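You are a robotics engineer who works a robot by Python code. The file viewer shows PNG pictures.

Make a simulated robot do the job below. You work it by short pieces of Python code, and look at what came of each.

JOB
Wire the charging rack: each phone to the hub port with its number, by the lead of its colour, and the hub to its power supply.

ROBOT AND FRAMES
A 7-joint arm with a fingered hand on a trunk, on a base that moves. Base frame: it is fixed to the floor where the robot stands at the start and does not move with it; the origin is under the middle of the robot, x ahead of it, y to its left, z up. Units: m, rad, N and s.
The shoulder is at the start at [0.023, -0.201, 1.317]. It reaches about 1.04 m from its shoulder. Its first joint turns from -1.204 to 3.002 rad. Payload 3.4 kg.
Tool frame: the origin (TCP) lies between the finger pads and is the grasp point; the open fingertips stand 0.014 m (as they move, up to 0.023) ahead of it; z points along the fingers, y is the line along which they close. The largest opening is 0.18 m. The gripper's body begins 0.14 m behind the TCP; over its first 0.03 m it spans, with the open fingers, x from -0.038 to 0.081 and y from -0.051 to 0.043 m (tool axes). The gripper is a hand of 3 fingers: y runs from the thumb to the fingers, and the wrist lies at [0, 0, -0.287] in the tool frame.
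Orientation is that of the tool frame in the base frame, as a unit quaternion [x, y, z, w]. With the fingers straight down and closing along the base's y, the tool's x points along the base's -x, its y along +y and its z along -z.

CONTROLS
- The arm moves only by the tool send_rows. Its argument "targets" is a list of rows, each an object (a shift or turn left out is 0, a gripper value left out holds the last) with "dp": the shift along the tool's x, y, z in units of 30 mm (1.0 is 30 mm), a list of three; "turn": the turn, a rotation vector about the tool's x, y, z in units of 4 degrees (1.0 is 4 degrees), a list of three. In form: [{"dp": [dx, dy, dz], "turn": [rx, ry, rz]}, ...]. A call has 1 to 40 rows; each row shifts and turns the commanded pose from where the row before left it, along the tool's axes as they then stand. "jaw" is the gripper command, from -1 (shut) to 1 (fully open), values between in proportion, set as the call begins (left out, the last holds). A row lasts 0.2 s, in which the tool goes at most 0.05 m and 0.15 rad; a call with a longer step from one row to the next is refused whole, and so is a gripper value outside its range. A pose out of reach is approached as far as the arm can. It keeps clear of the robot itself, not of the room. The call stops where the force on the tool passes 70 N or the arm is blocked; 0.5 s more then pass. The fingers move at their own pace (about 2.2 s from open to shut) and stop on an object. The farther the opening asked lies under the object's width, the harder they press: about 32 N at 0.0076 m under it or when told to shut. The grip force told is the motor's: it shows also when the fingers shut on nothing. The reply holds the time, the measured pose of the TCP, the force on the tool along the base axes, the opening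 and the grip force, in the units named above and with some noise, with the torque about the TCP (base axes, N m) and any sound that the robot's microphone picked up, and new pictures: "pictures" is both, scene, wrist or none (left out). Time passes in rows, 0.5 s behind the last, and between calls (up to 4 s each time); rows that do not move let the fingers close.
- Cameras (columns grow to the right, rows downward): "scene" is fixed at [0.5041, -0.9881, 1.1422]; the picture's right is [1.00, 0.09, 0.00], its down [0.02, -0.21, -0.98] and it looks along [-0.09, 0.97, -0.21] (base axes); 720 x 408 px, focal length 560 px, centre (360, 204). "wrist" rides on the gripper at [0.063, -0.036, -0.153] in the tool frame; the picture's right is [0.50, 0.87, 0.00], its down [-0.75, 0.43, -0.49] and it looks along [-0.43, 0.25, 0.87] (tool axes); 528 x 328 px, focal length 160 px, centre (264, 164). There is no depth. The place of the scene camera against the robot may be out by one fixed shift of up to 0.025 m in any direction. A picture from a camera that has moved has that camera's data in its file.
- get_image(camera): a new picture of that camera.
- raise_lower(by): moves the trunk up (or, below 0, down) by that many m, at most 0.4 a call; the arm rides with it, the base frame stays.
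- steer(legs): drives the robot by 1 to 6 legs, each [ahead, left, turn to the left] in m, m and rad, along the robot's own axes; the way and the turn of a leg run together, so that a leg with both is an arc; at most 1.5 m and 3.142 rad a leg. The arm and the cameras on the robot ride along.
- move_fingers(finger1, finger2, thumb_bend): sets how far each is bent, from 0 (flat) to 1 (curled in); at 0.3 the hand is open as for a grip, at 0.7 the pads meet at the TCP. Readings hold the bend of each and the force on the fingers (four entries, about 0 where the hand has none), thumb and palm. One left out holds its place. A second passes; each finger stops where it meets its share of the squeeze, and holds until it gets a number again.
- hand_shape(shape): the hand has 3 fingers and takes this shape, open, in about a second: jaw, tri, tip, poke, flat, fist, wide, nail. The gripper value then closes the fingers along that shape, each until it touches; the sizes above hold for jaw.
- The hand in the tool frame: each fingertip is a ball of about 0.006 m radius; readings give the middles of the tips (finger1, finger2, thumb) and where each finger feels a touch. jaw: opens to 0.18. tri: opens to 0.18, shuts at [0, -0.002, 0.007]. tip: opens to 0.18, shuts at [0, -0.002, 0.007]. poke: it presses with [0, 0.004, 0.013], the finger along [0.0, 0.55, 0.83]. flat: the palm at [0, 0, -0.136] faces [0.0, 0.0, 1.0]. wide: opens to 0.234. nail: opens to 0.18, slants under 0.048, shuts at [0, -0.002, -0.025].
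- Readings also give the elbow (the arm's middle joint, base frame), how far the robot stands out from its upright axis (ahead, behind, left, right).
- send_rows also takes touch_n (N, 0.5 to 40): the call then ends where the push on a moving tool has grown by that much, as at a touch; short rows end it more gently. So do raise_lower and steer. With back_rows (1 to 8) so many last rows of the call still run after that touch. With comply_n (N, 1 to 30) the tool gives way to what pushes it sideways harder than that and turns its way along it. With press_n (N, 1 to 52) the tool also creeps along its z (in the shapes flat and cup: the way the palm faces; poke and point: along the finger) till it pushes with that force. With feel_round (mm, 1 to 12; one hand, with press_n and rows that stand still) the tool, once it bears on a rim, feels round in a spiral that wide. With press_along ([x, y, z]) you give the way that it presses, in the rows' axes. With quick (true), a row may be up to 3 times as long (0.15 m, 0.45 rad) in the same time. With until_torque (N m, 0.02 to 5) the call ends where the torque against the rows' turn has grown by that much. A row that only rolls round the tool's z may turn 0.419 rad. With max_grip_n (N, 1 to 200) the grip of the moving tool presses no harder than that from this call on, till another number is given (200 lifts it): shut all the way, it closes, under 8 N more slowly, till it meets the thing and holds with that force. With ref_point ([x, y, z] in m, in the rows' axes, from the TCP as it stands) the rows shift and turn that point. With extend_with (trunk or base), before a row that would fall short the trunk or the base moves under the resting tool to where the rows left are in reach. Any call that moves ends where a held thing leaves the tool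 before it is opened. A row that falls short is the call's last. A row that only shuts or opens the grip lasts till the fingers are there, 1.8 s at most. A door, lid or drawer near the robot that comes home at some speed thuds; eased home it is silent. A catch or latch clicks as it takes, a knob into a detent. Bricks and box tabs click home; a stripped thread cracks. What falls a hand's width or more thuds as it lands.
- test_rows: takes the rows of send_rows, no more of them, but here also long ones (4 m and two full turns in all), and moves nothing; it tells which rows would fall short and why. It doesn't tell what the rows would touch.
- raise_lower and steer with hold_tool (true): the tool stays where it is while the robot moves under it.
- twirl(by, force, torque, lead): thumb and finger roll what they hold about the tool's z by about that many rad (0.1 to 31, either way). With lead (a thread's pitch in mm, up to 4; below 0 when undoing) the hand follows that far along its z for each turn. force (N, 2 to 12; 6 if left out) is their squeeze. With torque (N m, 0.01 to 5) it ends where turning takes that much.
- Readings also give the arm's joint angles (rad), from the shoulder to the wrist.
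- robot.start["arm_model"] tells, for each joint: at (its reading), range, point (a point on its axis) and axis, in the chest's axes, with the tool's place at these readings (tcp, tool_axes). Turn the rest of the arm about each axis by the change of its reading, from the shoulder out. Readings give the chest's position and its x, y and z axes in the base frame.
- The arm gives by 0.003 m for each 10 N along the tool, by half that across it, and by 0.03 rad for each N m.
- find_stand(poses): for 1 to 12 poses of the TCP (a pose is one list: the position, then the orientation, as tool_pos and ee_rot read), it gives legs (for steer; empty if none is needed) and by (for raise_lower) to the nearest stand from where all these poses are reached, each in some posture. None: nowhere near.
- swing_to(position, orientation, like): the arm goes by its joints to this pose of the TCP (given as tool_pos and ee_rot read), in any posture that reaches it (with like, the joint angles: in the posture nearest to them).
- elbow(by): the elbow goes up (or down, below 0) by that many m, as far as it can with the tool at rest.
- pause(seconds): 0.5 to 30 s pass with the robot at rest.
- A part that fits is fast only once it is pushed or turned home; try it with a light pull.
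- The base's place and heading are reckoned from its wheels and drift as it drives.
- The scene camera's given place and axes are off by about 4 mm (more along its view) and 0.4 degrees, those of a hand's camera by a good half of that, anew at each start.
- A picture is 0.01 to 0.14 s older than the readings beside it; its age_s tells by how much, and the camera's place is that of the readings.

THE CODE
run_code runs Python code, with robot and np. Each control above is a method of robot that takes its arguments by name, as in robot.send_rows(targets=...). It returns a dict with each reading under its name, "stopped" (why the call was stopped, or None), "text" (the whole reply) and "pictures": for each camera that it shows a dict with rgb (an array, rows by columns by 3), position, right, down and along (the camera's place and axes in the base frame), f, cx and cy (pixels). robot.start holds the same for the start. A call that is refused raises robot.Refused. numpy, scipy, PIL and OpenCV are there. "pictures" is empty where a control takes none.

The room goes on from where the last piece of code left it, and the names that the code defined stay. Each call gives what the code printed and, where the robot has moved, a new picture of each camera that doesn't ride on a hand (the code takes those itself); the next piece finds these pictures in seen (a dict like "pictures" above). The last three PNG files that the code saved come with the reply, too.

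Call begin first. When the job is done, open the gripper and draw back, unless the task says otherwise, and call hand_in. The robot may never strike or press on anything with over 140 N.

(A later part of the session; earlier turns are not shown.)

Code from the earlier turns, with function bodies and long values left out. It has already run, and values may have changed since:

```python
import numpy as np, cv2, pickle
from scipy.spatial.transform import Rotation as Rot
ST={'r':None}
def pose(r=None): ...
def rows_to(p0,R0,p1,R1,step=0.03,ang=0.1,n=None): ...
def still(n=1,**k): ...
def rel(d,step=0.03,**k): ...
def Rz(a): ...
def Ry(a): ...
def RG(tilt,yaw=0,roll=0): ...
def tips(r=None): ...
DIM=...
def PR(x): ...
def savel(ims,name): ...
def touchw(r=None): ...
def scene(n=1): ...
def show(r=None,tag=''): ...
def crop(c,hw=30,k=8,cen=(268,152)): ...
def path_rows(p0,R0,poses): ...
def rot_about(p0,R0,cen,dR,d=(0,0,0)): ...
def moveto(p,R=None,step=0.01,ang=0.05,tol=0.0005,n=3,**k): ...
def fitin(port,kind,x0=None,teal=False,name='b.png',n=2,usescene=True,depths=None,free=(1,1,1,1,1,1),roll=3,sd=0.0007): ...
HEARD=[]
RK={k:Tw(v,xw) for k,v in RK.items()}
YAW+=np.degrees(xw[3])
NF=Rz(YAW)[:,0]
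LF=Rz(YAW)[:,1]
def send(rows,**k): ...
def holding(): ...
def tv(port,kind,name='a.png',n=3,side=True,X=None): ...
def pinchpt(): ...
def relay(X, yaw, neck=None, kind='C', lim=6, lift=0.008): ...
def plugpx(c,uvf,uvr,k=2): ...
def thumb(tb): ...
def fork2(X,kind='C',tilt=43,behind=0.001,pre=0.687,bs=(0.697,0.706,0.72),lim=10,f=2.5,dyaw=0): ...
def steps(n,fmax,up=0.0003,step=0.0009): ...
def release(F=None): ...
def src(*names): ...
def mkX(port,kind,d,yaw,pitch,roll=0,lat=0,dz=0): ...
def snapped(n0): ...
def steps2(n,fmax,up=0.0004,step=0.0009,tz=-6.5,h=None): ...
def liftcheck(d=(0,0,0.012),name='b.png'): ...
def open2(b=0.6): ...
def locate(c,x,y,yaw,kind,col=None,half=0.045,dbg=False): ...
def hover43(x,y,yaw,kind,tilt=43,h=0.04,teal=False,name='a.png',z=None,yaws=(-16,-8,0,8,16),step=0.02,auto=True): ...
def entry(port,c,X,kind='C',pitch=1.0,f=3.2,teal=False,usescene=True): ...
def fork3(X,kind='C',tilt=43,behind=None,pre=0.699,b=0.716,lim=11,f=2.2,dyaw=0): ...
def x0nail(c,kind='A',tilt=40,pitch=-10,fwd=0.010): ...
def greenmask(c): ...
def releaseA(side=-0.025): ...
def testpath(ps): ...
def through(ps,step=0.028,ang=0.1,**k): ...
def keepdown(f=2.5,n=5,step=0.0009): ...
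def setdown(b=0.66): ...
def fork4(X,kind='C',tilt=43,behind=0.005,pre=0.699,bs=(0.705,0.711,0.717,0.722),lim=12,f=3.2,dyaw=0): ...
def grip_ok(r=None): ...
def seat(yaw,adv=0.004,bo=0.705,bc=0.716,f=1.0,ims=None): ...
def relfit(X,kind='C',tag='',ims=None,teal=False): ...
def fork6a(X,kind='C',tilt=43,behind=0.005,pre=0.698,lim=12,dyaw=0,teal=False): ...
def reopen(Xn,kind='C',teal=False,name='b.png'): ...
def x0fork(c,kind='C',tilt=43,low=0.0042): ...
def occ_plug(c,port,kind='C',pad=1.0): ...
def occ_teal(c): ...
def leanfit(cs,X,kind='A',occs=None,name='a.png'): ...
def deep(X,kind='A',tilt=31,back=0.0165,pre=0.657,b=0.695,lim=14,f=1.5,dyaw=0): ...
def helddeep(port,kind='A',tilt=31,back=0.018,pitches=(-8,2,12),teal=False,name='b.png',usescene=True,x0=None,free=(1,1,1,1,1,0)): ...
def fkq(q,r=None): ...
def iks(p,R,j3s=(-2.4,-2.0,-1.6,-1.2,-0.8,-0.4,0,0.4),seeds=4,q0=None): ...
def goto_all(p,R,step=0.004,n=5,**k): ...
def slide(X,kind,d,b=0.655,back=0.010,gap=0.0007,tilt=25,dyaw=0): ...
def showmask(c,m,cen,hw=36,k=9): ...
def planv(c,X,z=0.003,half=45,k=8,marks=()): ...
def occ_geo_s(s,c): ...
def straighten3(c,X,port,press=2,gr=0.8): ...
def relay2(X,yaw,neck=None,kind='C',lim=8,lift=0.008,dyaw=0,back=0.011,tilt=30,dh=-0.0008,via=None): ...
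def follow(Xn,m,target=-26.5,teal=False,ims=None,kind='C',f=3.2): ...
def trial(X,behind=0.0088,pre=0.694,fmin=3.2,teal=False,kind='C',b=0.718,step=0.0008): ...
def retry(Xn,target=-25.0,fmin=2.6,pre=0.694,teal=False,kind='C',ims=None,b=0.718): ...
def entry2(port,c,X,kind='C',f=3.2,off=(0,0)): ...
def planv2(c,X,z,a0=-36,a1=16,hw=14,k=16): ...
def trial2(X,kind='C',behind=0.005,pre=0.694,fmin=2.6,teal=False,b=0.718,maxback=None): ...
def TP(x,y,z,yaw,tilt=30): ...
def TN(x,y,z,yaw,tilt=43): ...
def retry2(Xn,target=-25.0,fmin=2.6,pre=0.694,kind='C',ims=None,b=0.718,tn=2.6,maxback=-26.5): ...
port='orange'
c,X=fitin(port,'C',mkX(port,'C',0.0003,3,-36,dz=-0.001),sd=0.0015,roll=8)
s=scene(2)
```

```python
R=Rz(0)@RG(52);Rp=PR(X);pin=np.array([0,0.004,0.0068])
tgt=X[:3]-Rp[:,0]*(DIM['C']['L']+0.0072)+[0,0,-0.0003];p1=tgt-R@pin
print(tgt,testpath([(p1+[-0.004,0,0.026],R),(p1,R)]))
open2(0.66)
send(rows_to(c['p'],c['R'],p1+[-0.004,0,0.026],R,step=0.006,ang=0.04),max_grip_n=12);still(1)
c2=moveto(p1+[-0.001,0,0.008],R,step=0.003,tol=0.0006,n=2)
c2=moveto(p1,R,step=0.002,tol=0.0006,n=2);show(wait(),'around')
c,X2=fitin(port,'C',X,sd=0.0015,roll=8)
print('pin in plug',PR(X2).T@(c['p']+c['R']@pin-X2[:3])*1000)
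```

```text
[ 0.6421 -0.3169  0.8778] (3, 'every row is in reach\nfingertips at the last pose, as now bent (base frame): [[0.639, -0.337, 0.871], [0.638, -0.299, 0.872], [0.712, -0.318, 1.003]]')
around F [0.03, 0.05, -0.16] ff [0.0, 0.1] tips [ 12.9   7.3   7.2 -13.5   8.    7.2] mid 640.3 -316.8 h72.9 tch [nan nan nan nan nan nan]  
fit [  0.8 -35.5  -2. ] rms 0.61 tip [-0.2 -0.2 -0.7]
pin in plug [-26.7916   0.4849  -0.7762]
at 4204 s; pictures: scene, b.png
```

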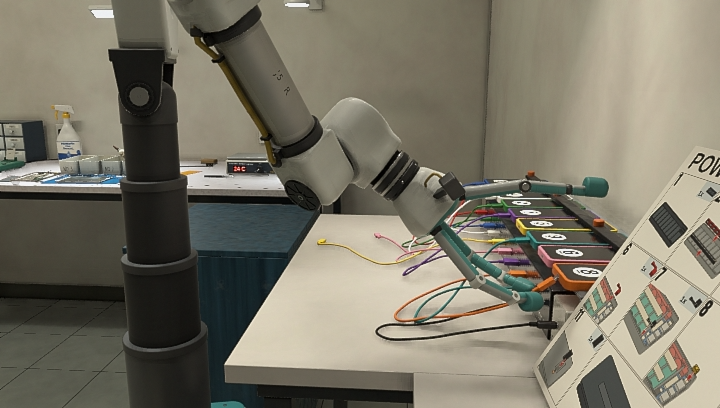

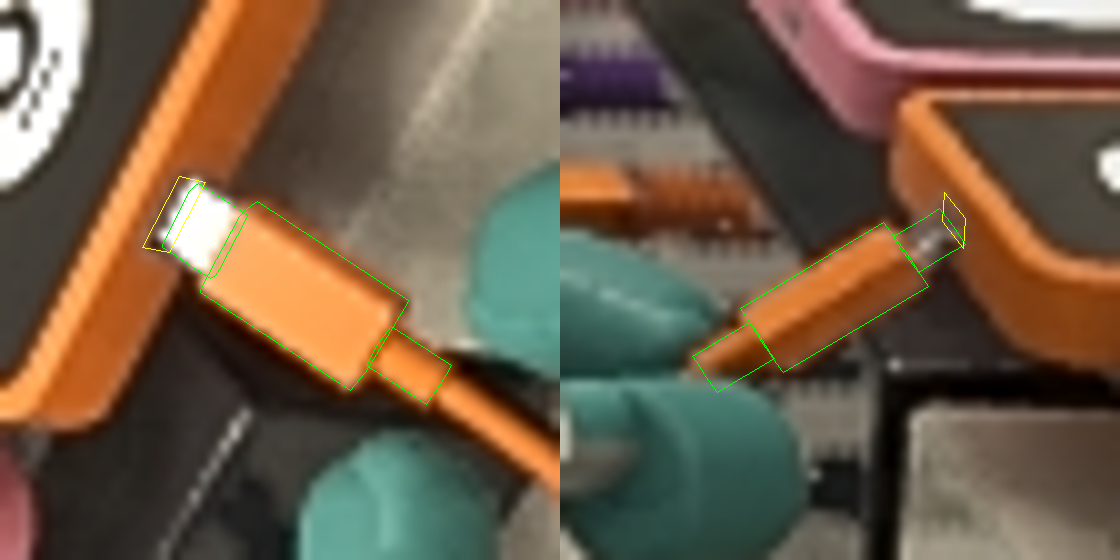

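```python
rel(PR(X2)@np.array([0.0007,-0.0004,0.0006]),step=0.001);still(1)
open2(0.72);show(wait(),'relief')
c,X3=fitin(port,'C',X2,sd=0.0015,roll=8)
print('pin in plug',PR(X3).T@(tips()[:2].mean(0)-pose()[0]+c['p']-X3[:3])*1000)
```

```text
relief F [-1.51, 0.01, 0.46] ff [5.2, 5.4] tips [ 7.4  3.4  6.3 -7.2  4.   6.3] mid 642.0 -319.5 h75.7 tch [-0.  5. -1.  1. -4. -1.]  
fit [  2.4 -35.4  -1.1] rms 0.53 tip [ 0.  -0.3 -0.6]
pin in plug [-26.8714   0.1575  -0.388 ]
at 4207 s; pictures: scene, b.png
```

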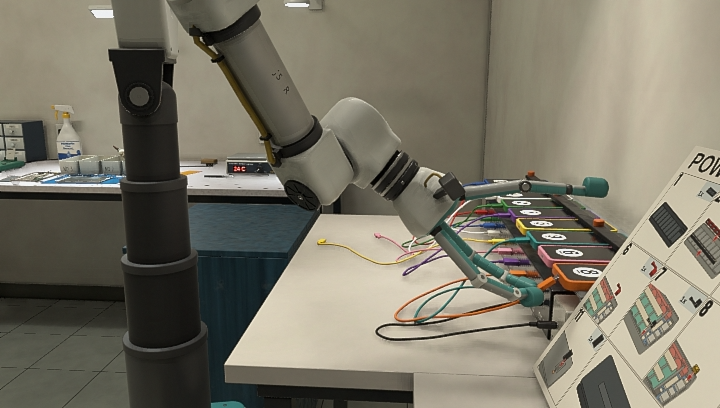

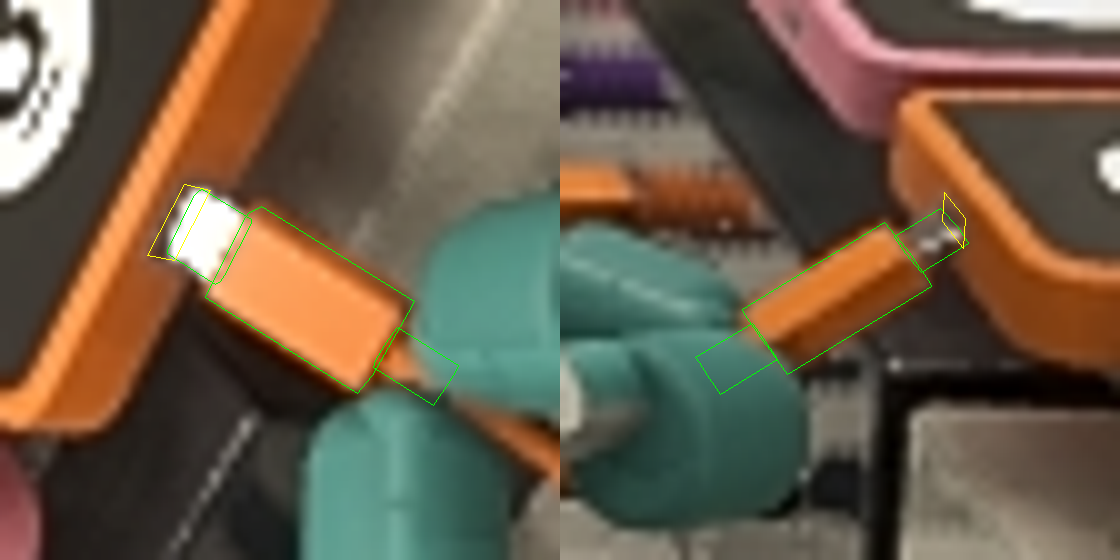

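```python
def arc(c,X,dpitch,dhand,press=1.8,n=6,yaw=None):
    tip=X[:3]+PR(X)[:,0]*DIM['C']['l'];pt=np.array(ST['r']['fingertips'])[:2].mean(0);m=c['p']+c['R']@pt;ps=[]
    for i in range(1,n+1):
        dy=0 if yaw is None else (yaw-X[3])*i/n
        m1=tip+Rz(dy)@Ry(dpitch*i/n)@(m-tip);R1=Ry(dhand*i/n)@c['R'];ps.append((m1-R1@pt,R1))
    r=send(path_rows(c['p'],c['R'],ps),press_n=press,press_along=list(c['R'].T@NF));show(wait(),'arc')
print((Ry(10)@np.array([1,0,0])), Rot.from_matrix(Ry(10)@c['R']@RG(42).T).as_euler('ZYX',degrees=True))
arc(c,X3,11,10,yaw=YAW)
c,X4=fitin(port,'C',mkX(port,'C',0.0003,1,-24),sd=0.0015,roll=8)
```

```text
[ 0.9848  0.     -0.1736] [ 0.1513  0.1943 -0.098 ]
arc F [-1.71, 0.12, -0.83] ff [5.5, 5.5] tips [ 7.3  4.3  5.9 -7.2  4.   6.3] mid 638.4 -317.4 h83.2 tch [ 1.  5. -1. -0. -4. -1.]  
fit [  1.1 -24.8   0.6] rms 0.54 tip [ 0.1 -0.  -0.7]
at 4209 s; pictures: scene, b.png
```

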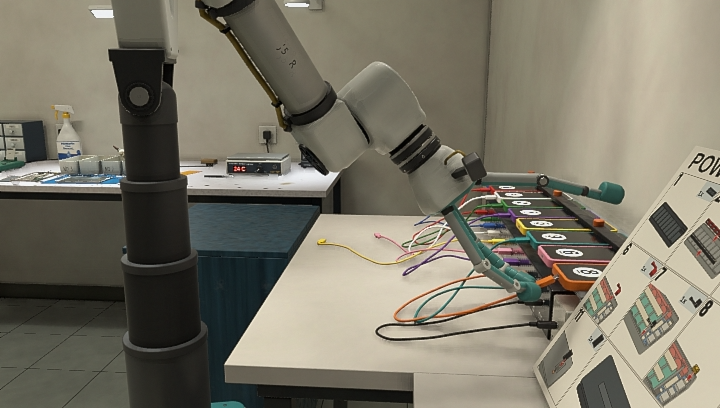

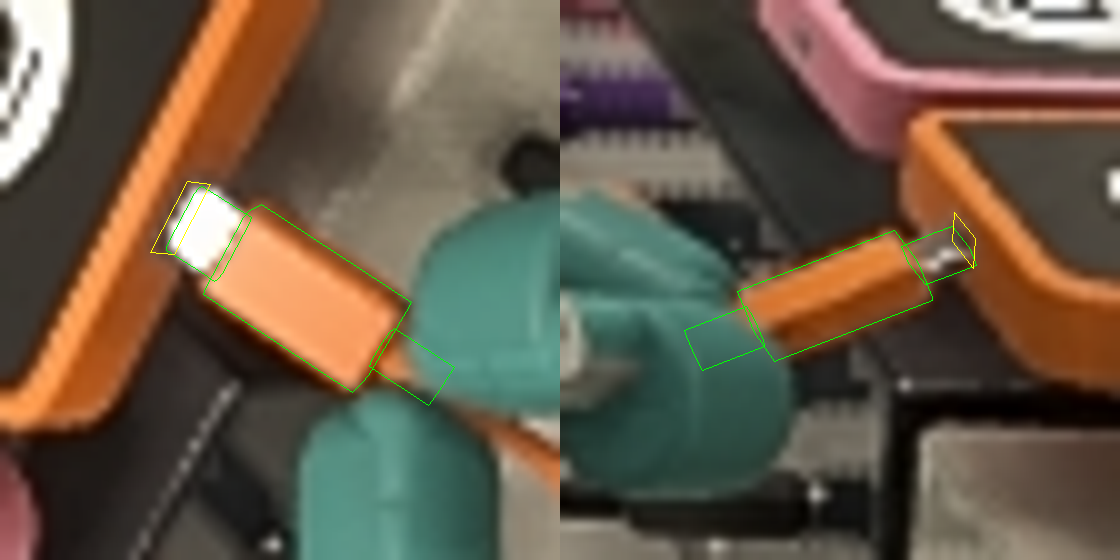

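```python
arc(c,X4,9,0,press=2.2)
c,X5=fitin(port,'C',mkX(port,'C',0.0003,1,-16),sd=0.0015,roll=8)
```

```text
arc F [-2.55, 0.0, -1.11] ff [5.4, 5.4] tips [ 6.3  5.2  5.8 -7.2  4.   6.3] mid 638.3 -316.4 h87.8 tch [ 1.  3. -0. -0. -4. -2.]  
fit [ -0.2 -18.5   0.2] rms 0.55 tip [ 0.3  0.1 -0.6]
at 4211 s; pictures: scene, b.png
```

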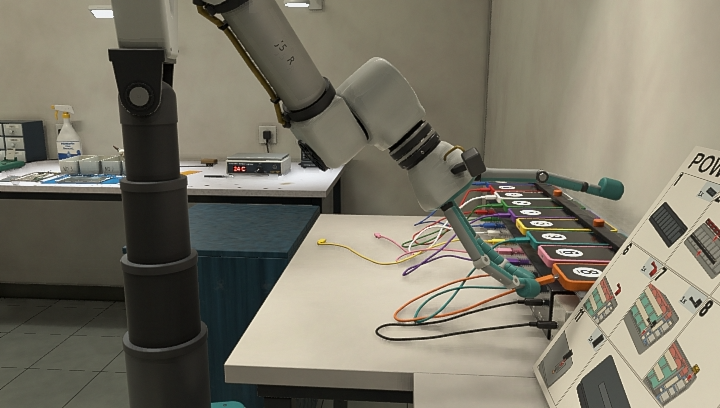

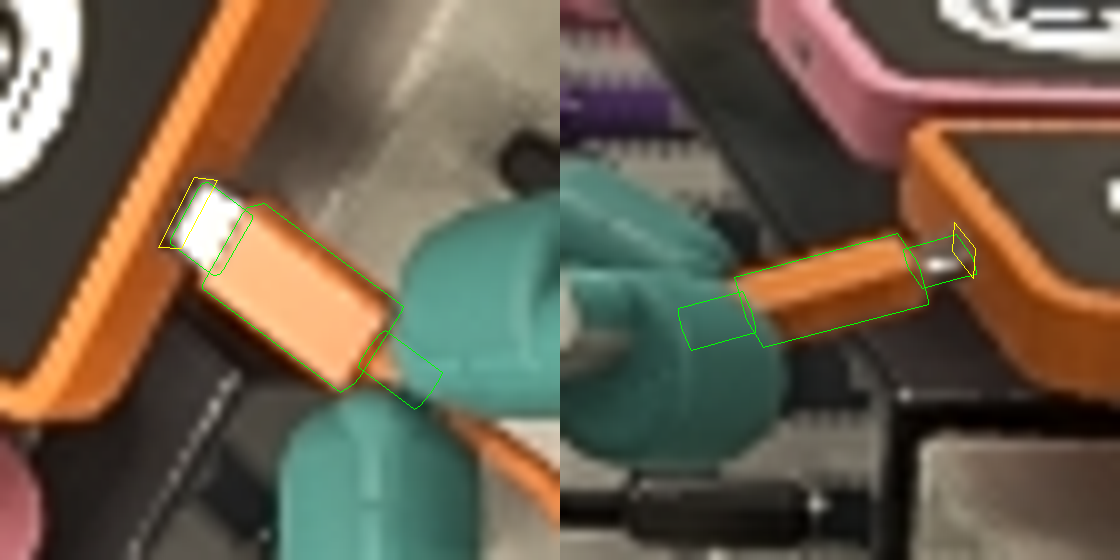

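```python
arc(c,X5,9,0,press=2.2)
c,X6=fitin(port,'C',mkX(port,'C',0.0005,1,-10),sd=0.0015,roll=8,name='c.png')
holding()
print('pin in plug',PR(X6).T@(tips()[:2].mean(0)-pose()[0]+c['p']-X6[:3])*1000)
```

```text
arc F [-2.03, 0.02, -1.09] ff [5.8, 6.5] tips [ 4.6  4.1  6.4 -4.7  3.7  6.3] mid 637.4 -318.2 h91.7 tch [ 2.  1. -5.  3. -1. -5.]  
fit [ -1.3 -16.6  -2.6] rms 0.54 tip [ 0.3 -0.2 -0.3]
pin in plug [-25.2958  -0.2305   4.7852]
at 4213 s; pictures: scene, c.png
```

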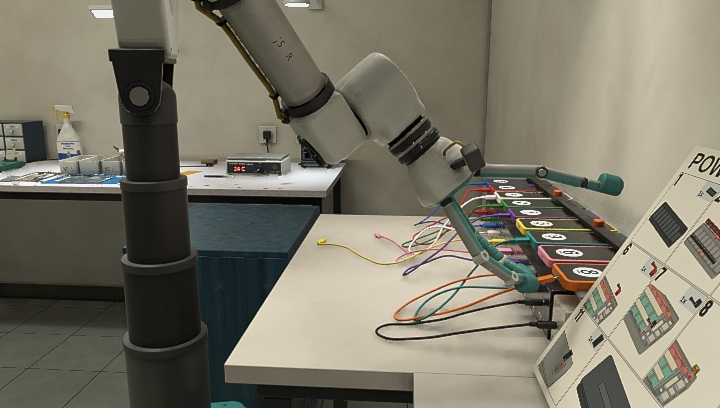

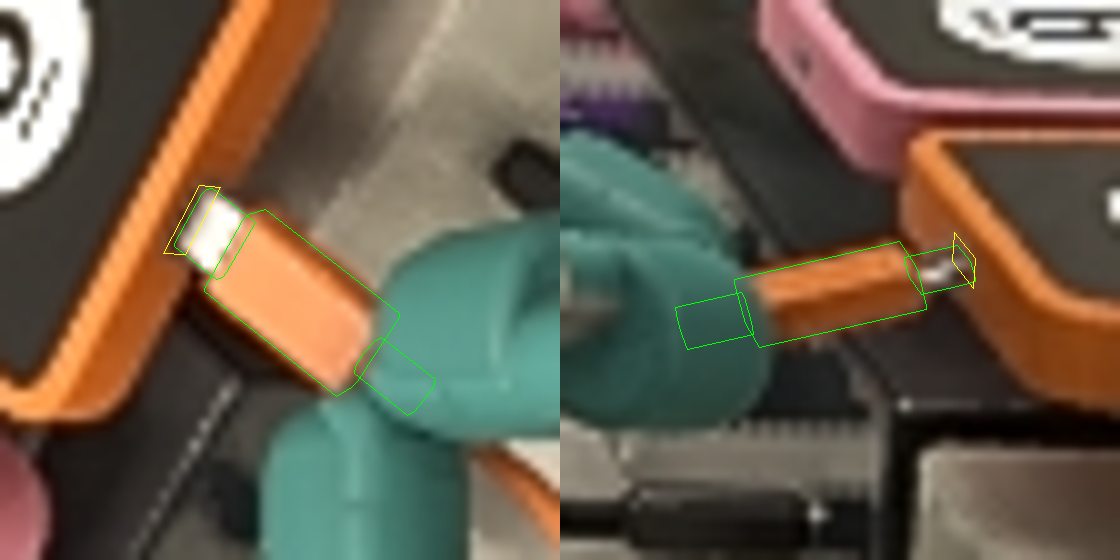

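```python
arc(c,X6,16,16,press=1.8,n=8,yaw=YAW)
c,X7=fitin(port,'C',mkX(port,'C',0.0008,1,-1),sd=0.0015,roll=8,name='c.png')
print('pin in plug',PR(X7).T@(tips()[:2].mean(0)-pose()[0]+c['p']-X7[:3])*1000)
c=tv(port,'C')
```

```text
arc F [-0.4, 0.63, -0.35] ff [5.5, 6.2] tips [ 4.9  4.6  5.8 -5.2  3.   6.6] mid 637.1 -317.9 h102.3 tch [ 1.  3. -5.  3. -2. -5.]  
fit [ 0.7  1.8 -2.2] rms 0.57 tip [ 0.3 -0.3 -0.4]
pin in plug [-26.4824   0.3756   4.3712]
at 4216 s; pictures: scene, c.png, a.png
```

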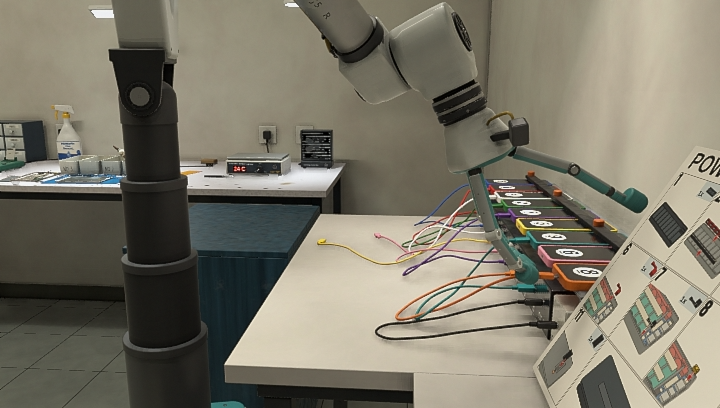

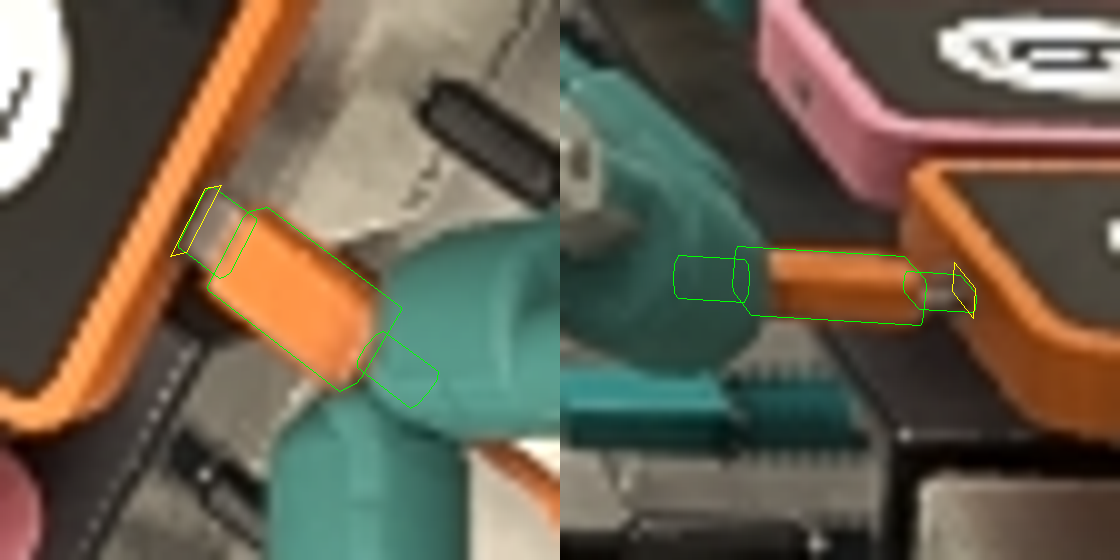

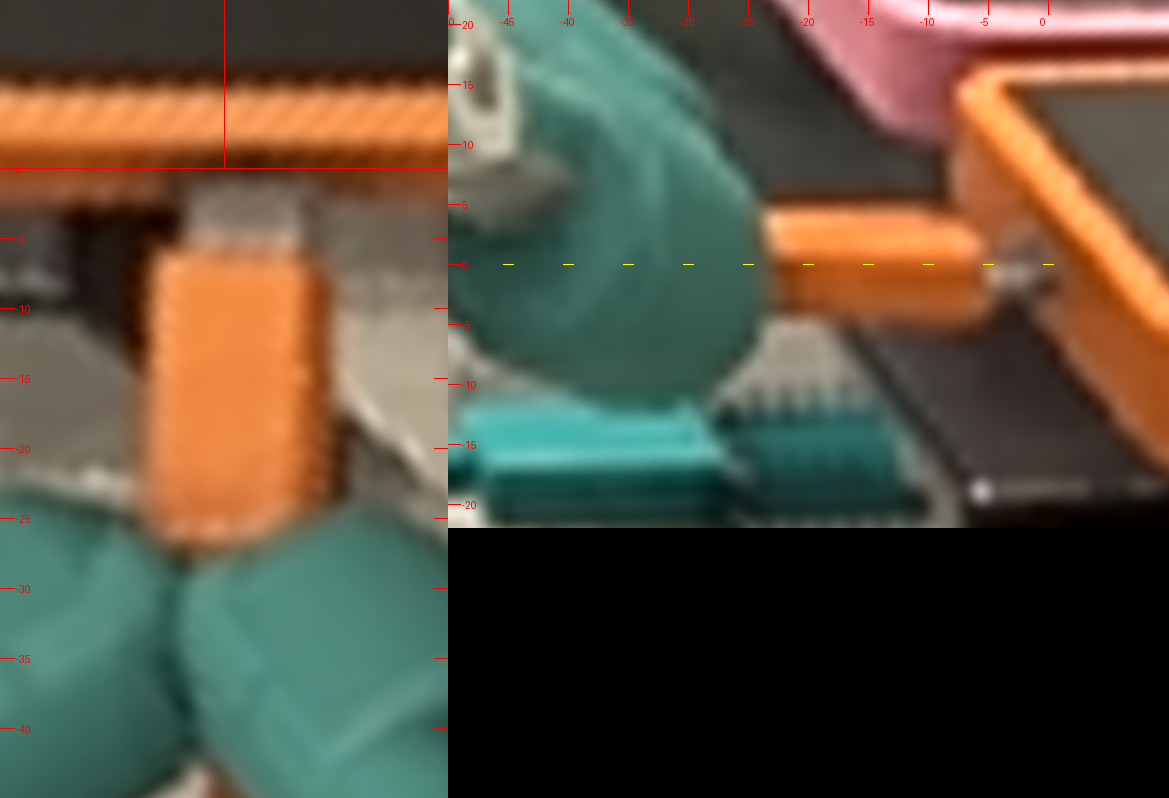

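```python
arc(c,X7,3,-7,press=2.5,n=6,yaw=YAW);holding()
c,X8=fitin(port,'C',mkX(port,'C',0.0006,1,3),sd=0.0015,roll=8,name='c.png')
print('pin in plug',PR(X8).T@(tips()[:2].mean(0)-pose()[0]+c['p']-X8[:3])*1000)
```

```text
arc F [-3.74, 0.98, -0.87] ff [6.6, 6.7] tips [ 4.5  5.1  6.7 -4.6  4.4  5.4] mid 637.5 -318.6 h103.3 tch [ 1.  4. -4.  2. -2. -6.]  
fit [-0.2  1.2  1.2] rms 0.57 tip [ 0.6 -0.5 -0.1]
pin in plug [-26.8647  -0.2213   5.4443]
at 4218 s; pictures: scene, c.png
```

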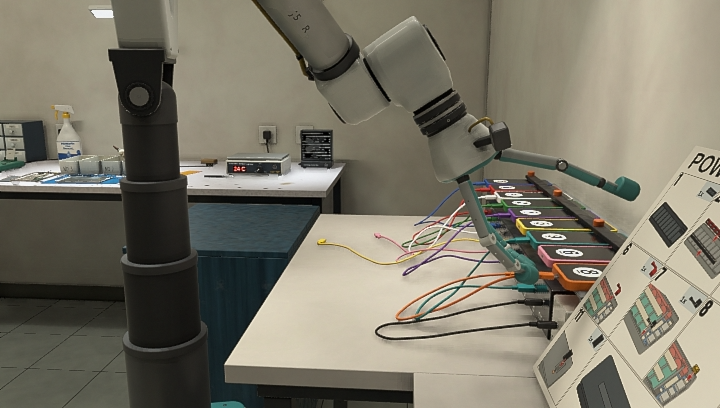

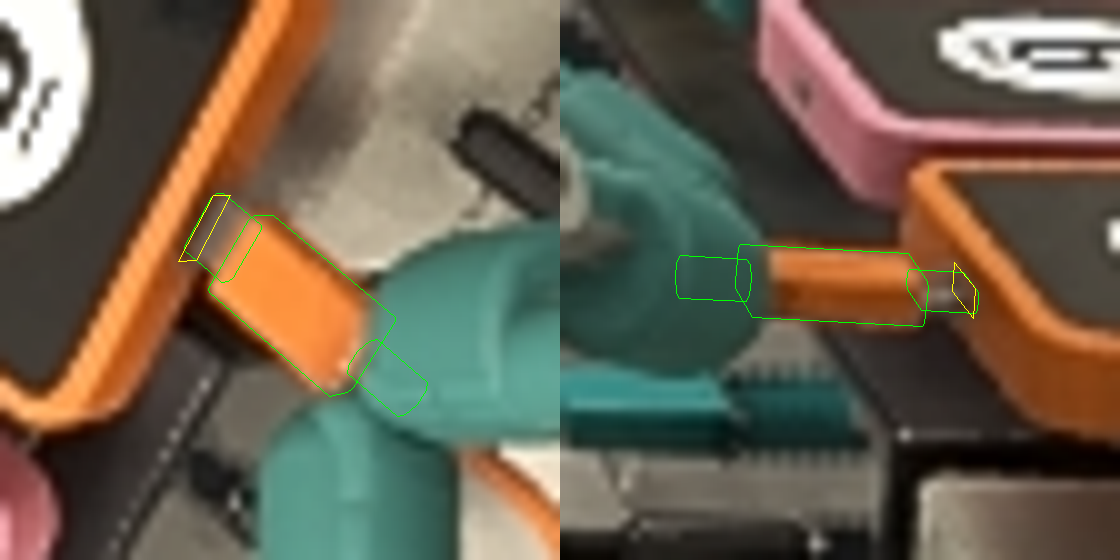

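```python
def pushf(n,fmax,step=0.0007,up0=0.00015,fz0=0.0,tz=-7.8,k=0.0004):
    n0=len(HEARD);r=wait()
    for i in range(n):
        F=np.array(r['mean force'])
        rel(NF*step+LF*float(np.clip(k*F[1],-0.0004,0.0004))+[0,0,up0+float(np.clip(k*(F[2]-fz0),-0.0005,0.0005))],step=0.002);r=wait();show(r,'f%d'%i)
        t=np.nanmean((touchw(r)-tips(r)[:2])[:,2])*1000
        if snapped(n0): print('SNAP');return True
        if min(r['finger forces'][:2])<1 or -r['mean force'][0]>fmax or t<tz: break
    return False
rel(LF*0.0005+[0,0,-0.0007],step=0.001);show(wait(),'null')
ok=pushf(5,6.0,fz0=0.2)
c,X8=fitin(port,'C',mkX(port,'C',0.001,1,1),sd=0.0015,roll=8,name='c.png')
print('pin in plug',PR(X8).T@(tips()[:2].mean(0)-pose()[0]+c['p']-X8[:3])*1000)
c=tv(port,'C')
```

```text
null F [-3.79, 0.6, -0.35] ff [6.8, 6.7] tips [ 4.5  5.1  6.7 -4.6  4.4  5.4] mid 637.5 -318.6 h103.3 tch [ 1.  3. -4.  3. -1. -6.]  
f0 F [-4.5, 0.55, -0.22] ff [7.6, 7.0] tips [ 4.8  4.8  6.3 -4.7  5.1  6.3] mid 636.7 -318.1 h102.5 tch [ 3.  2. -5.  3. -3. -5.]  
f1 F [-5.96, 0.63, 0.21] ff [8.5, 7.3] tips [ 4.8  4.8  6.3 -4.7  5.1  6.3] mid 637.1 -317.9 h102.5 tch [ 1.  2. -6.  2. -1. -6.]  
f2 F [-5.56, 0.02, -0.42] ff [8.0, 7.1] tips [ 4.7  5.8  6.6 -4.7  5.1  6.3] mid 637.3 -317.1 h104.4 tch [ 1.  2. -5.  2. -2. -5.]  
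f3 F [-6.32, 0.42, 0.17] ff [9.1, 7.3] tips [ 4.7  5.8  6.6 -5.7  6.7  6.1] mid 636.9 -316.5 h103.8 tch [ 3.  1. -5.  3. -2. -5.]  
fit [-1.1 -0.4  1. ] rms 0.58 tip [ 0.7 -0.4  0. ]
pin in plug [-26.9129   0.2682   5.5825]
at 4223 s; pictures: scene, c.png, a.png
```

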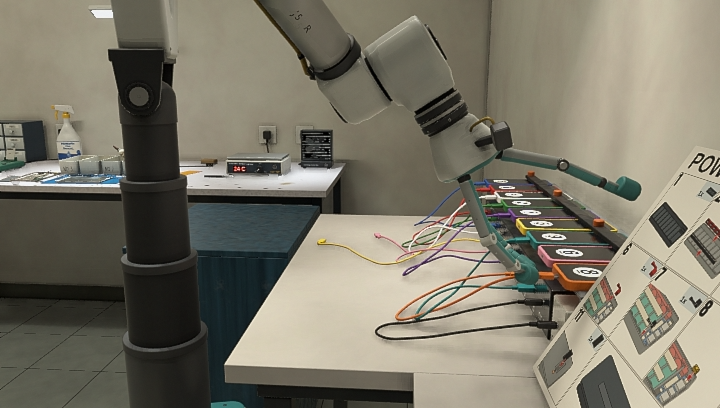

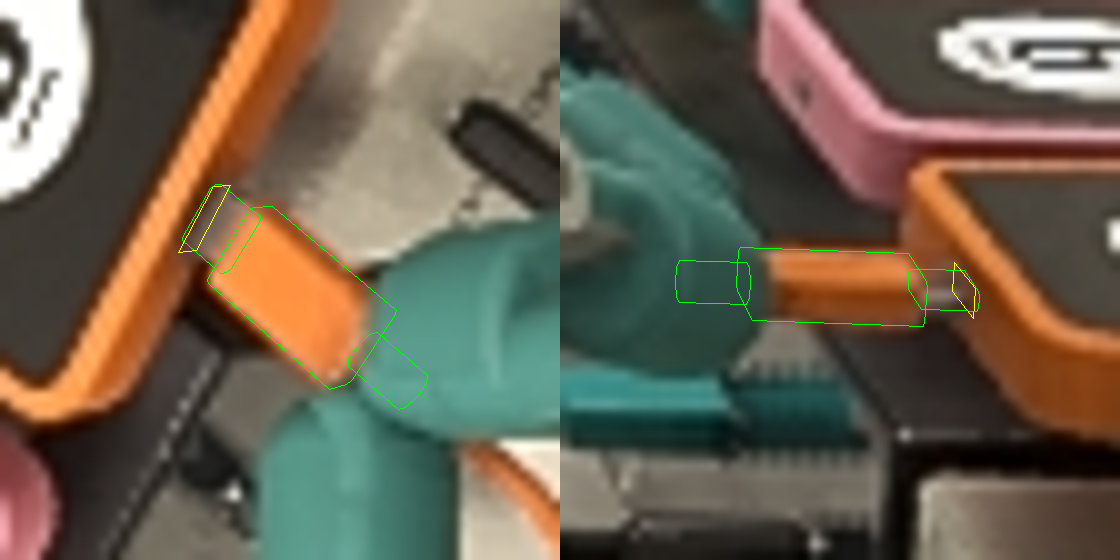

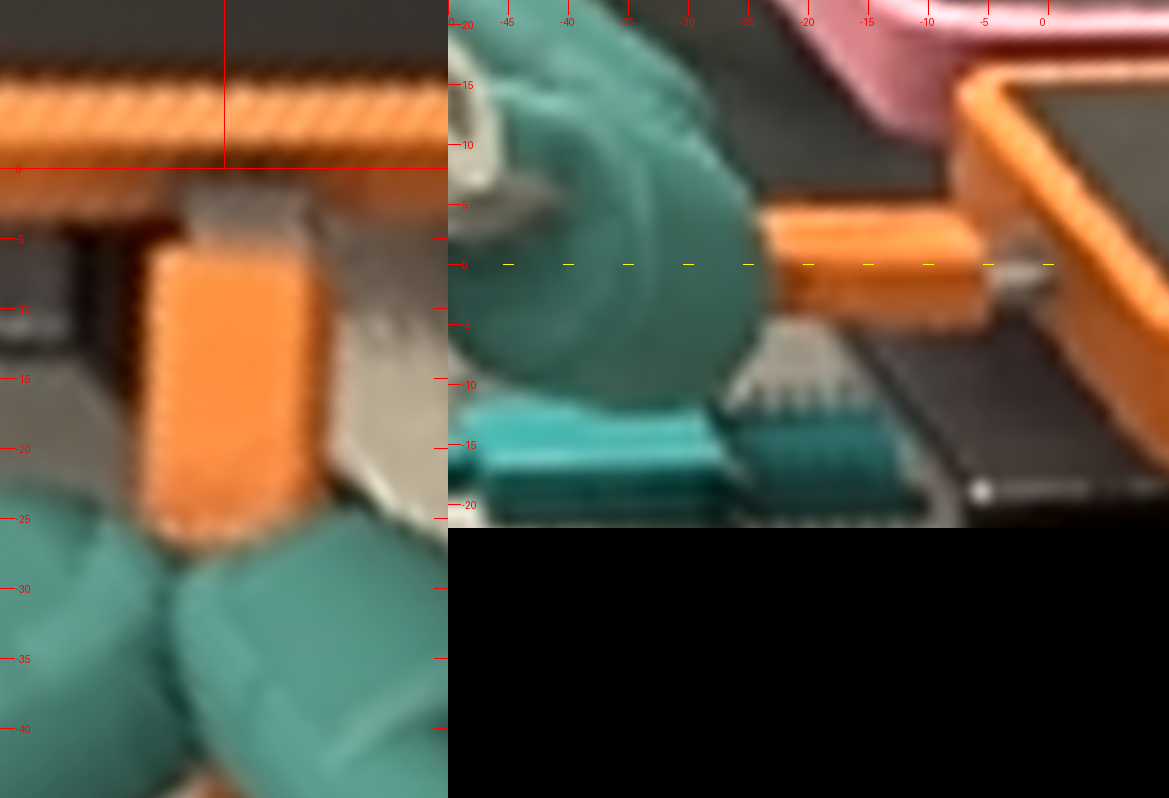

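```python
def handang(): return Rot.from_matrix(pose()[1]@RG(0).T).as_euler('ZYX',degrees=True).round(1)
print(handang())
rel(-NF*0.0026+[0,0,-0.0005],step=0.001);show(wait(),'ease')
p,R=pose();m=tips()[:2].mean(0)
goto_all(*rot_about(p,R,m,Rz(2.5)),step=0.002,ang=0.015);show(wait(),'yaw')
c=tv(port,'C');print(handang())
```

```text
[ -0.6 -32.6   0.6]
ease F [-2.0, -0.29, -0.15] ff [6.0, 4.8] tips [ 5.3  6.7  6.3 -4.5  5.1  6.4] mid 636.2 -316.7 h103.2 tch [ 4.  1. -4.  1. -2. -6.]  
yaw F [-2.88, -0.34, -0.31] ff [7.6, 4.7] tips [ 4.6  6.8  6.6 -4.5  5.1  6.4] mid 636.4 -316.6 h102.4 tch [ 3.  1. -4.  0. -3. -6.]  
[  2.3 -33.    0.3]
at 4226 s; pictures: scene, a.png
```

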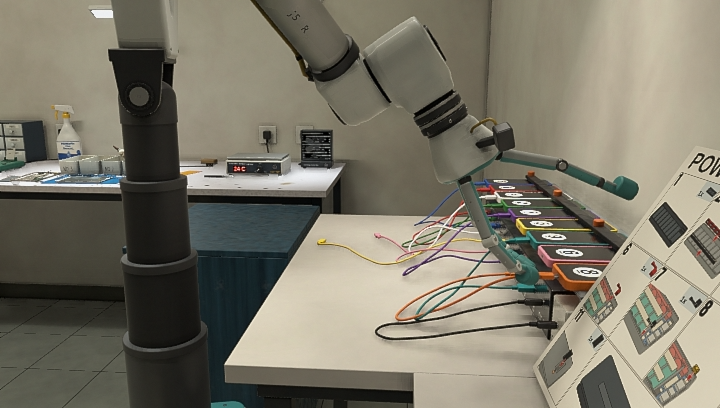

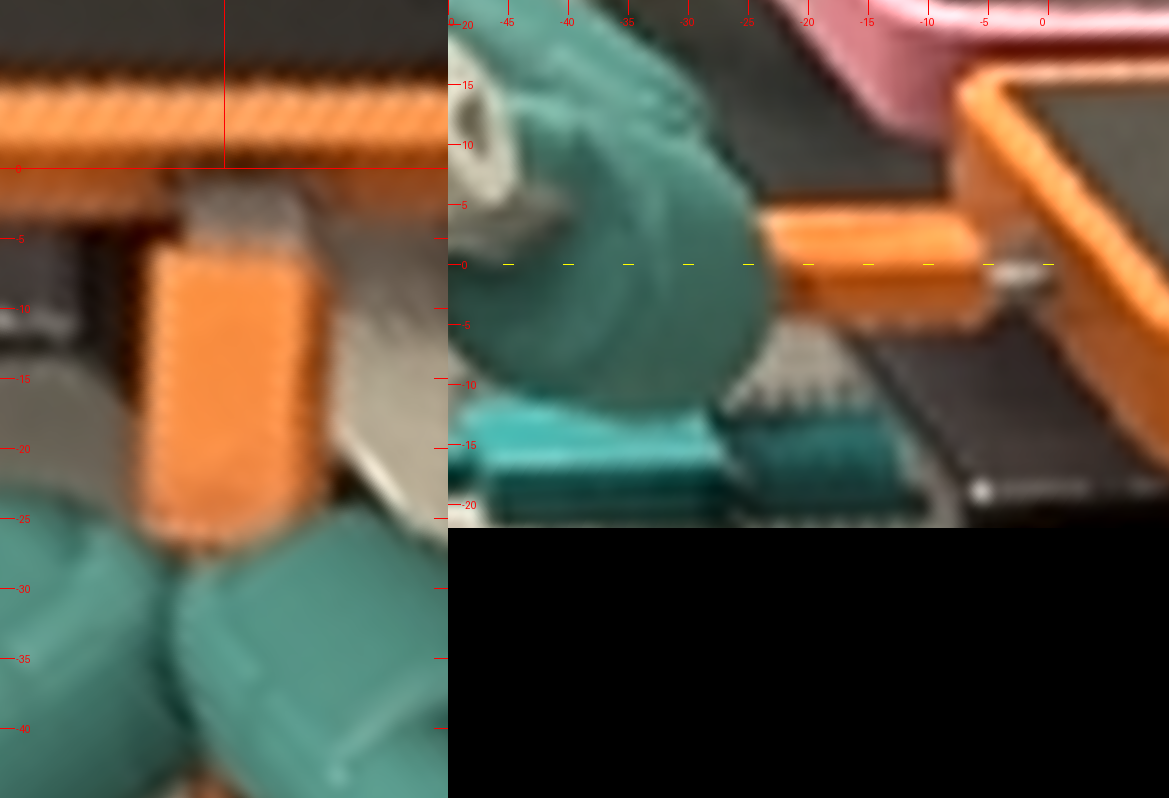

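```python
p,R=pose();m=tips()[:2].mean(0);p1,R1=rot_about(p,R,m,Rz(-2.0))
goto_all(p1-LF*0.0005,R1,step=0.002,ang=0.015);show(wait(),'yaw')
ok=pushf(10,8.3,step=0.0009,up0=0.0003,fz0=0.0,k=0.0003)
c,X8=fitin(port,'C',mkX(port,'C',0.001,1,1),sd=0.0015,roll=8,name='c.png')
print('pin in plug',PR(X8).T@(tips()[:2].mean(0)-pose()[0]+c['p']-X8[:3])*1000)
c=tv(port,'C')
```

```text
yaw F [-3.36, 0.74, 0.13] ff [7.6, 5.0] tips [ 4.6  6.8  6.6 -4.5  5.1  6.4] mid 636.6 -316.4 h102.2 tch [ 1.  2. -4.  1. -1. -5.]  
f0 F [-3.48, 0.7, -0.16] ff [7.2, 5.1] tips [ 4.6  6.8  6.6 -4.5  5.1  6.4] mid 636.8 -317.0 h103.7 tch [ 2.  2. -4.  1. -1. -6.]  
f1 F [-4.41, 0.69, -0.5] ff [7.7, 5.5] tips [ 4.6  6.8  6.6 -4.5  5.1  6.4] mid 636.9 -316.7 h102.5 tch [ 1.  2. -4.  2. -1. -6.]  
f2 F [-4.95, 0.24, -0.05] ff [7.7, 5.3] tips [ 5.2  8.3  5.3 -4.9  6.1  6.1] mid 635.5 -318.1 h102.9 tch [ 3.  2. -5.  2. -2. -5.]  
f3 F [-5.85, 0.38, 0.05] ff [8.5, 5.3] tips [ 5.   9.1  6.5 -4.9  6.1  6.1] mid 638.0 -316.1 h101.9 tch [ 4.  1. -4.  3. -0. -5.]  
f4 F [-6.12, 0.3, 0.16] ff [8.7, 5.7] tips [ 5.   9.1  6.5 -4.9  6.1  6.1] mid 638.5 -316.1 h102.3 tch [ 3.  1. -4.  3. -0. -5.]  
f5 F [-6.95, 0.77, 0.01] ff [9.1, 6.1] tips [ 5.   9.1  6.5 -4.9  6.1  6.1] mid 638.8 -316.6 h103.7 tch [ 3.  1. -5.  4.  1. -5.]  
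f6 F [-7.41, 1.13, -0.02] ff [9.5, 6.3] tips [ 5.5 10.1  5.7 -5.1  6.4  5.8] mid 637.6 -316.0 h104.1 tch [ 4.  1. -5.  4.  0. -4.]  
f7 F [-8.44, 1.36, 0.17] ff [9.7, 6.7] tips [ 3.7  9.8  6.2 -6.1  6.9  6.2] mid 638.3 -314.6 h104.0 tch [ 3. -0. -5.  2. -1. -5.]  
fit [-3.8  0.6  2.1] rms 0.59 tip [ 1.8 -0.2 -0.1]
pin in plug [-25.9431   0.9544   5.3676]
at 4235 s; pictures: scene, c.png, a.png
```

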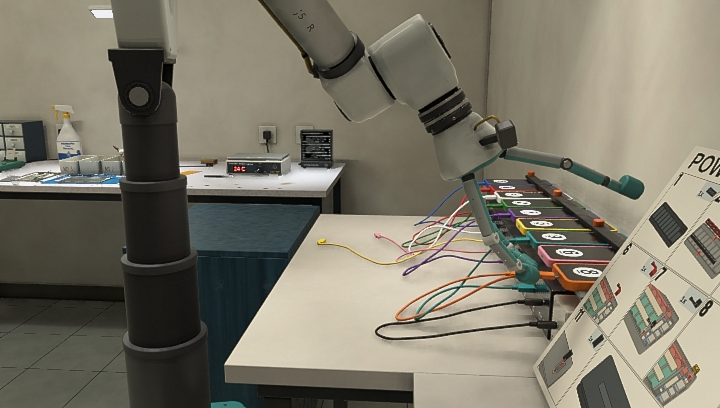

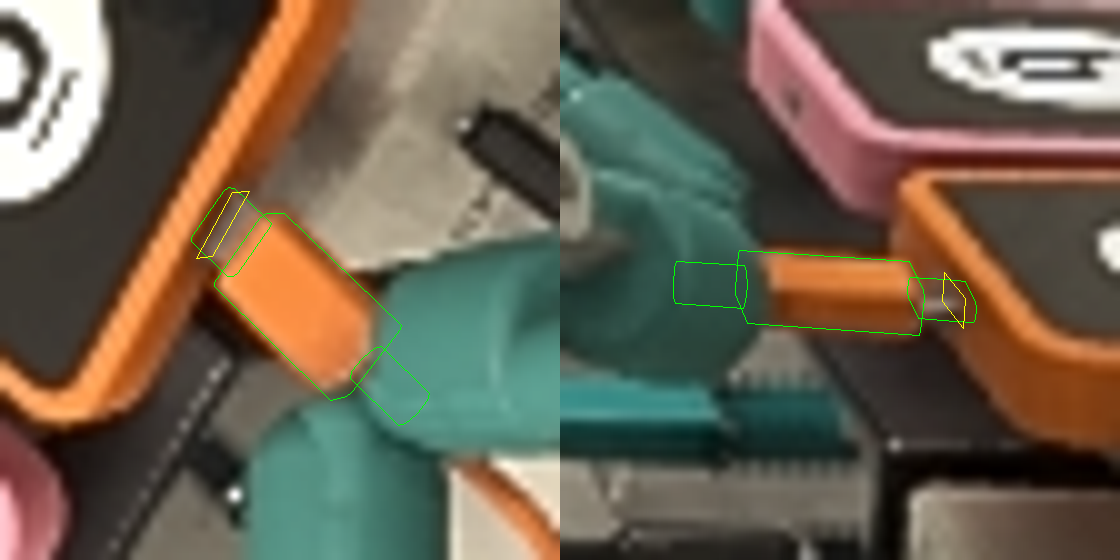

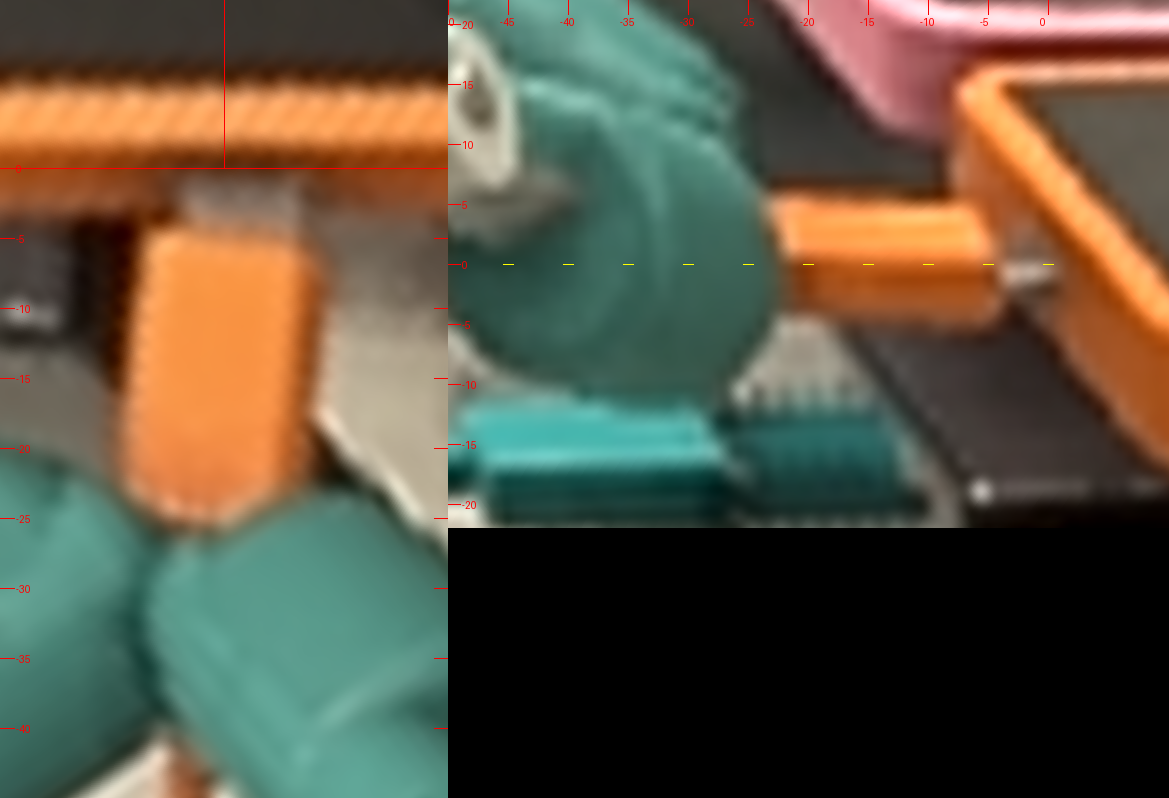

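```python
rel(-LF*0.002,step=0.0007);show(wait(),'sq')
c=tv(port,'C',name='c.png')
F=-ST['r']['mean force'][0]
rel(-NF*0.0005*F+[0,0,-0.00018*F],step=0.0015);show(wait(),'eased')
open2(0.655);show(wait(),'open')
c,X=fitin(port,'C',mkX(port,'C',0.0018,0,-6),depths=np.arange(0.0005,0.003,0.0005))
```

```text
sq F [-8.3, 2.37, 0.76] ff [10.3, 7.8] tips [ 3.7  9.8  6.2 -6.1  6.9  6.2] mid 639.5 -316.1 h102.6 tch [ 3.  1. -5.  3. -0. -4.]  
eased F [-3.63, 1.11, -0.44] ff [6.6, 4.7] tips [ 3.3  7.9  6.  -5.5  5.6  6.1] mid 638.9 -316.4 h104.2 tch [ 2. -0. -5.  5.  0. -4.]  
open F [-0.47, -0.25, -0.29] ff [0.0, 0.0] tips [ 14.8   8.3   6.6 -14.5   8.6   6.2] mid 638.3 -318.3 h101.9 tch [nan nan nan nan nan nan]  
fit [-4.4 -3.6  2.2] rms 0.58 tip [ 1.1 -0.4  0.4]
at 4239 s; pictures: scene, c.png, b.png
```

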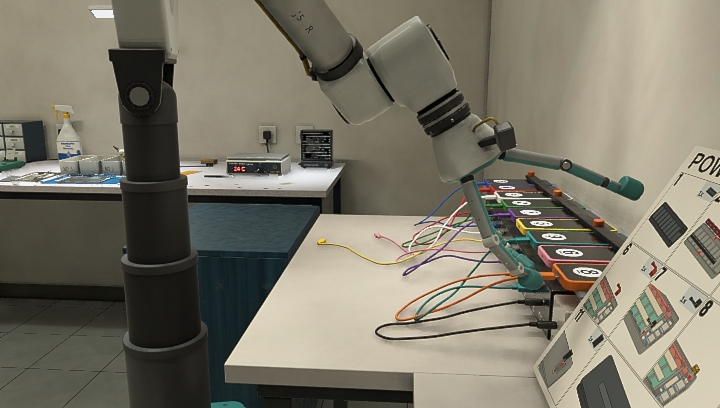

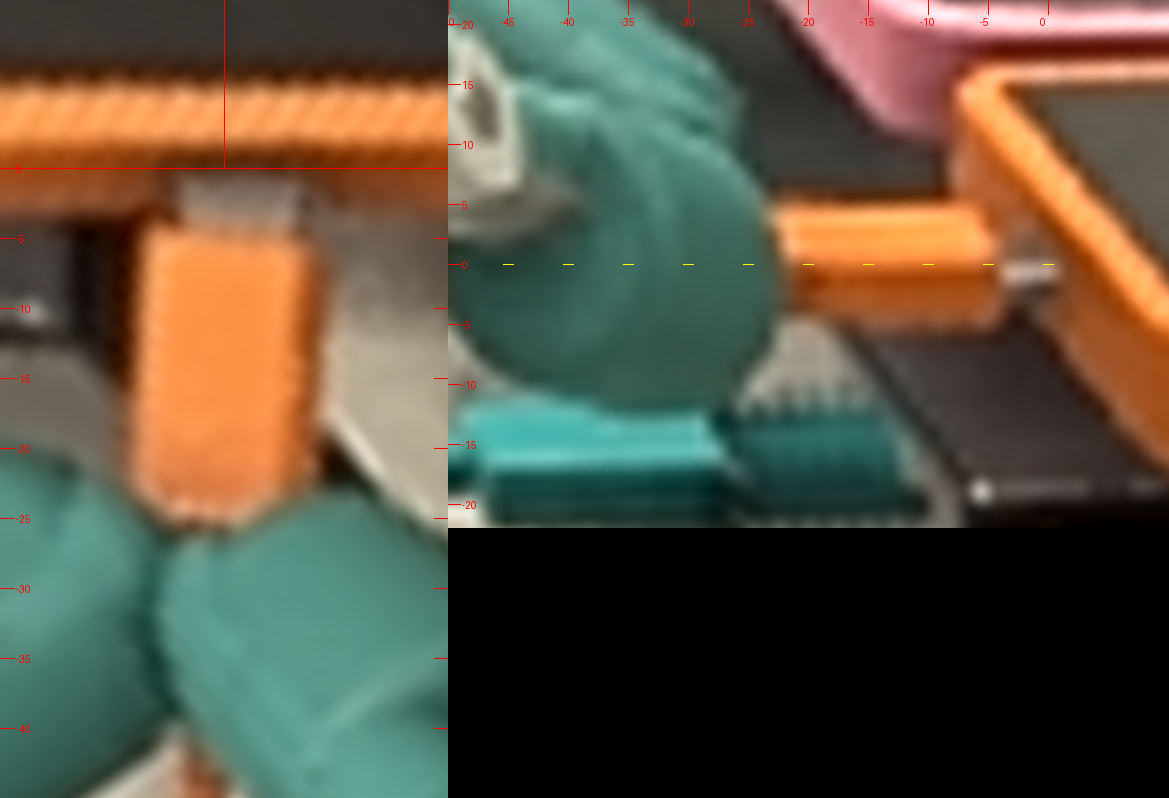

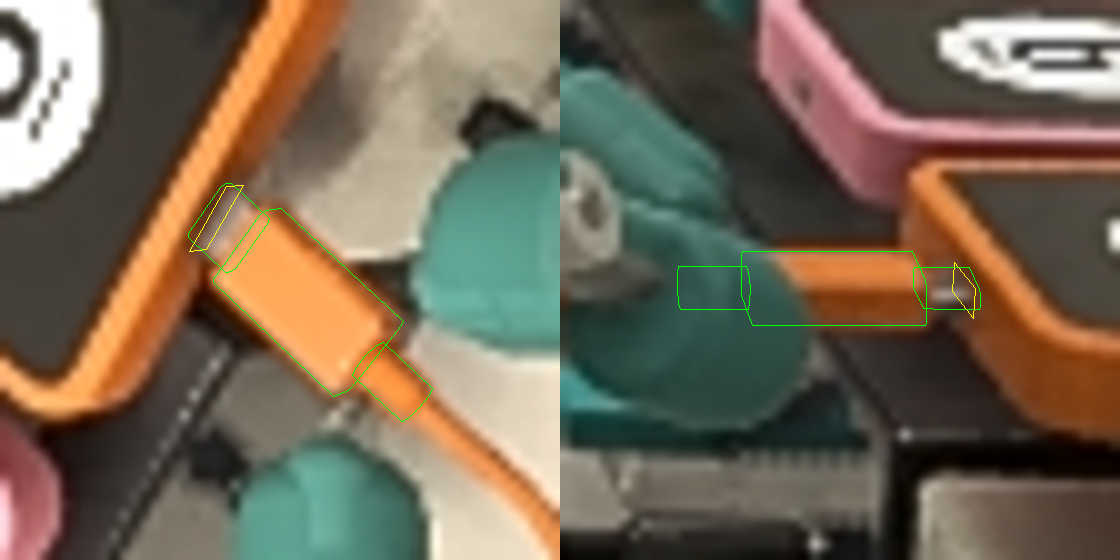

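```python
def regripC(c,X,port,tilt=45,behind=0.0065,dz=-0.0005,yaw=None):
    R=Rz(X[3] if yaw is None else yaw)@RG(tilt);Rp=PR(X);pin=np.array([0,0.004,0.0065])
    tgt=X[:3]-Rp[:,0]*(DIM['C']['L']+behind)+[0,0,dz];p1=tgt-R@pin
    send(rows_to(c['p'],c['R'],p1,R,step=0.003,ang=0.03),max_grip_n=12);still(1)
    moveto(p1,R,step=0.002,tol=0.0005,n=2);show(wait(),'around')
    c,X2=fitin(port,'C',X);e=PR(X2).T@(c['p']+c['R']@pin-X2[:3]);print('pin in plug',(e*1000).round(1))
    d=np.array([-(DIM['C']['L']+behind),0,dz])-e
    if np.abs(d).max()>0.0005: rel(PR(X2)@d*0.9,step=0.001);still(1)
    open2(0.72);show(wait(),'relief')
    c,X3=fitin(port,'C',X2);print('tips in plug',(PR(X3).T@(tips()[:2].mean(0)-pose()[0]+c['p']-X3[:3])*1000).round(1));return c,X3
c,X3=regripC(c,X,port,yaw=-2)
```

```text
around F [0.01, 0.26, -0.34] ff [0.0, 0.1] tips [ 14.8   8.3   6.6 -15.6   9.5   7.8] mid 631.7 -314.9 h92.2 tch [nan nan nan nan nan nan]  
fit [-5.5 -4.1  3.4] rms 0.63 tip [ 0.8 -0.4  0.5]
pin in plug [-28.2  -1.    1. ]
relief F [-1.81, 0.41, -0.29] ff [5.5, 5.4] tips [ 7.2  4.3  5.9 -5.8  3.2  6. ] mid 636.7 -314.6 h94.9 tch [ 1.  4.  2.  0. -4.  2.]  
fit [-5.1 -0.7  2.4] rms 0.56 tip [0.9 0.  0.1]
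tips in plug [-27.2  -0.8  -1.8]
at 4247 s; pictures: scene, b.png
```

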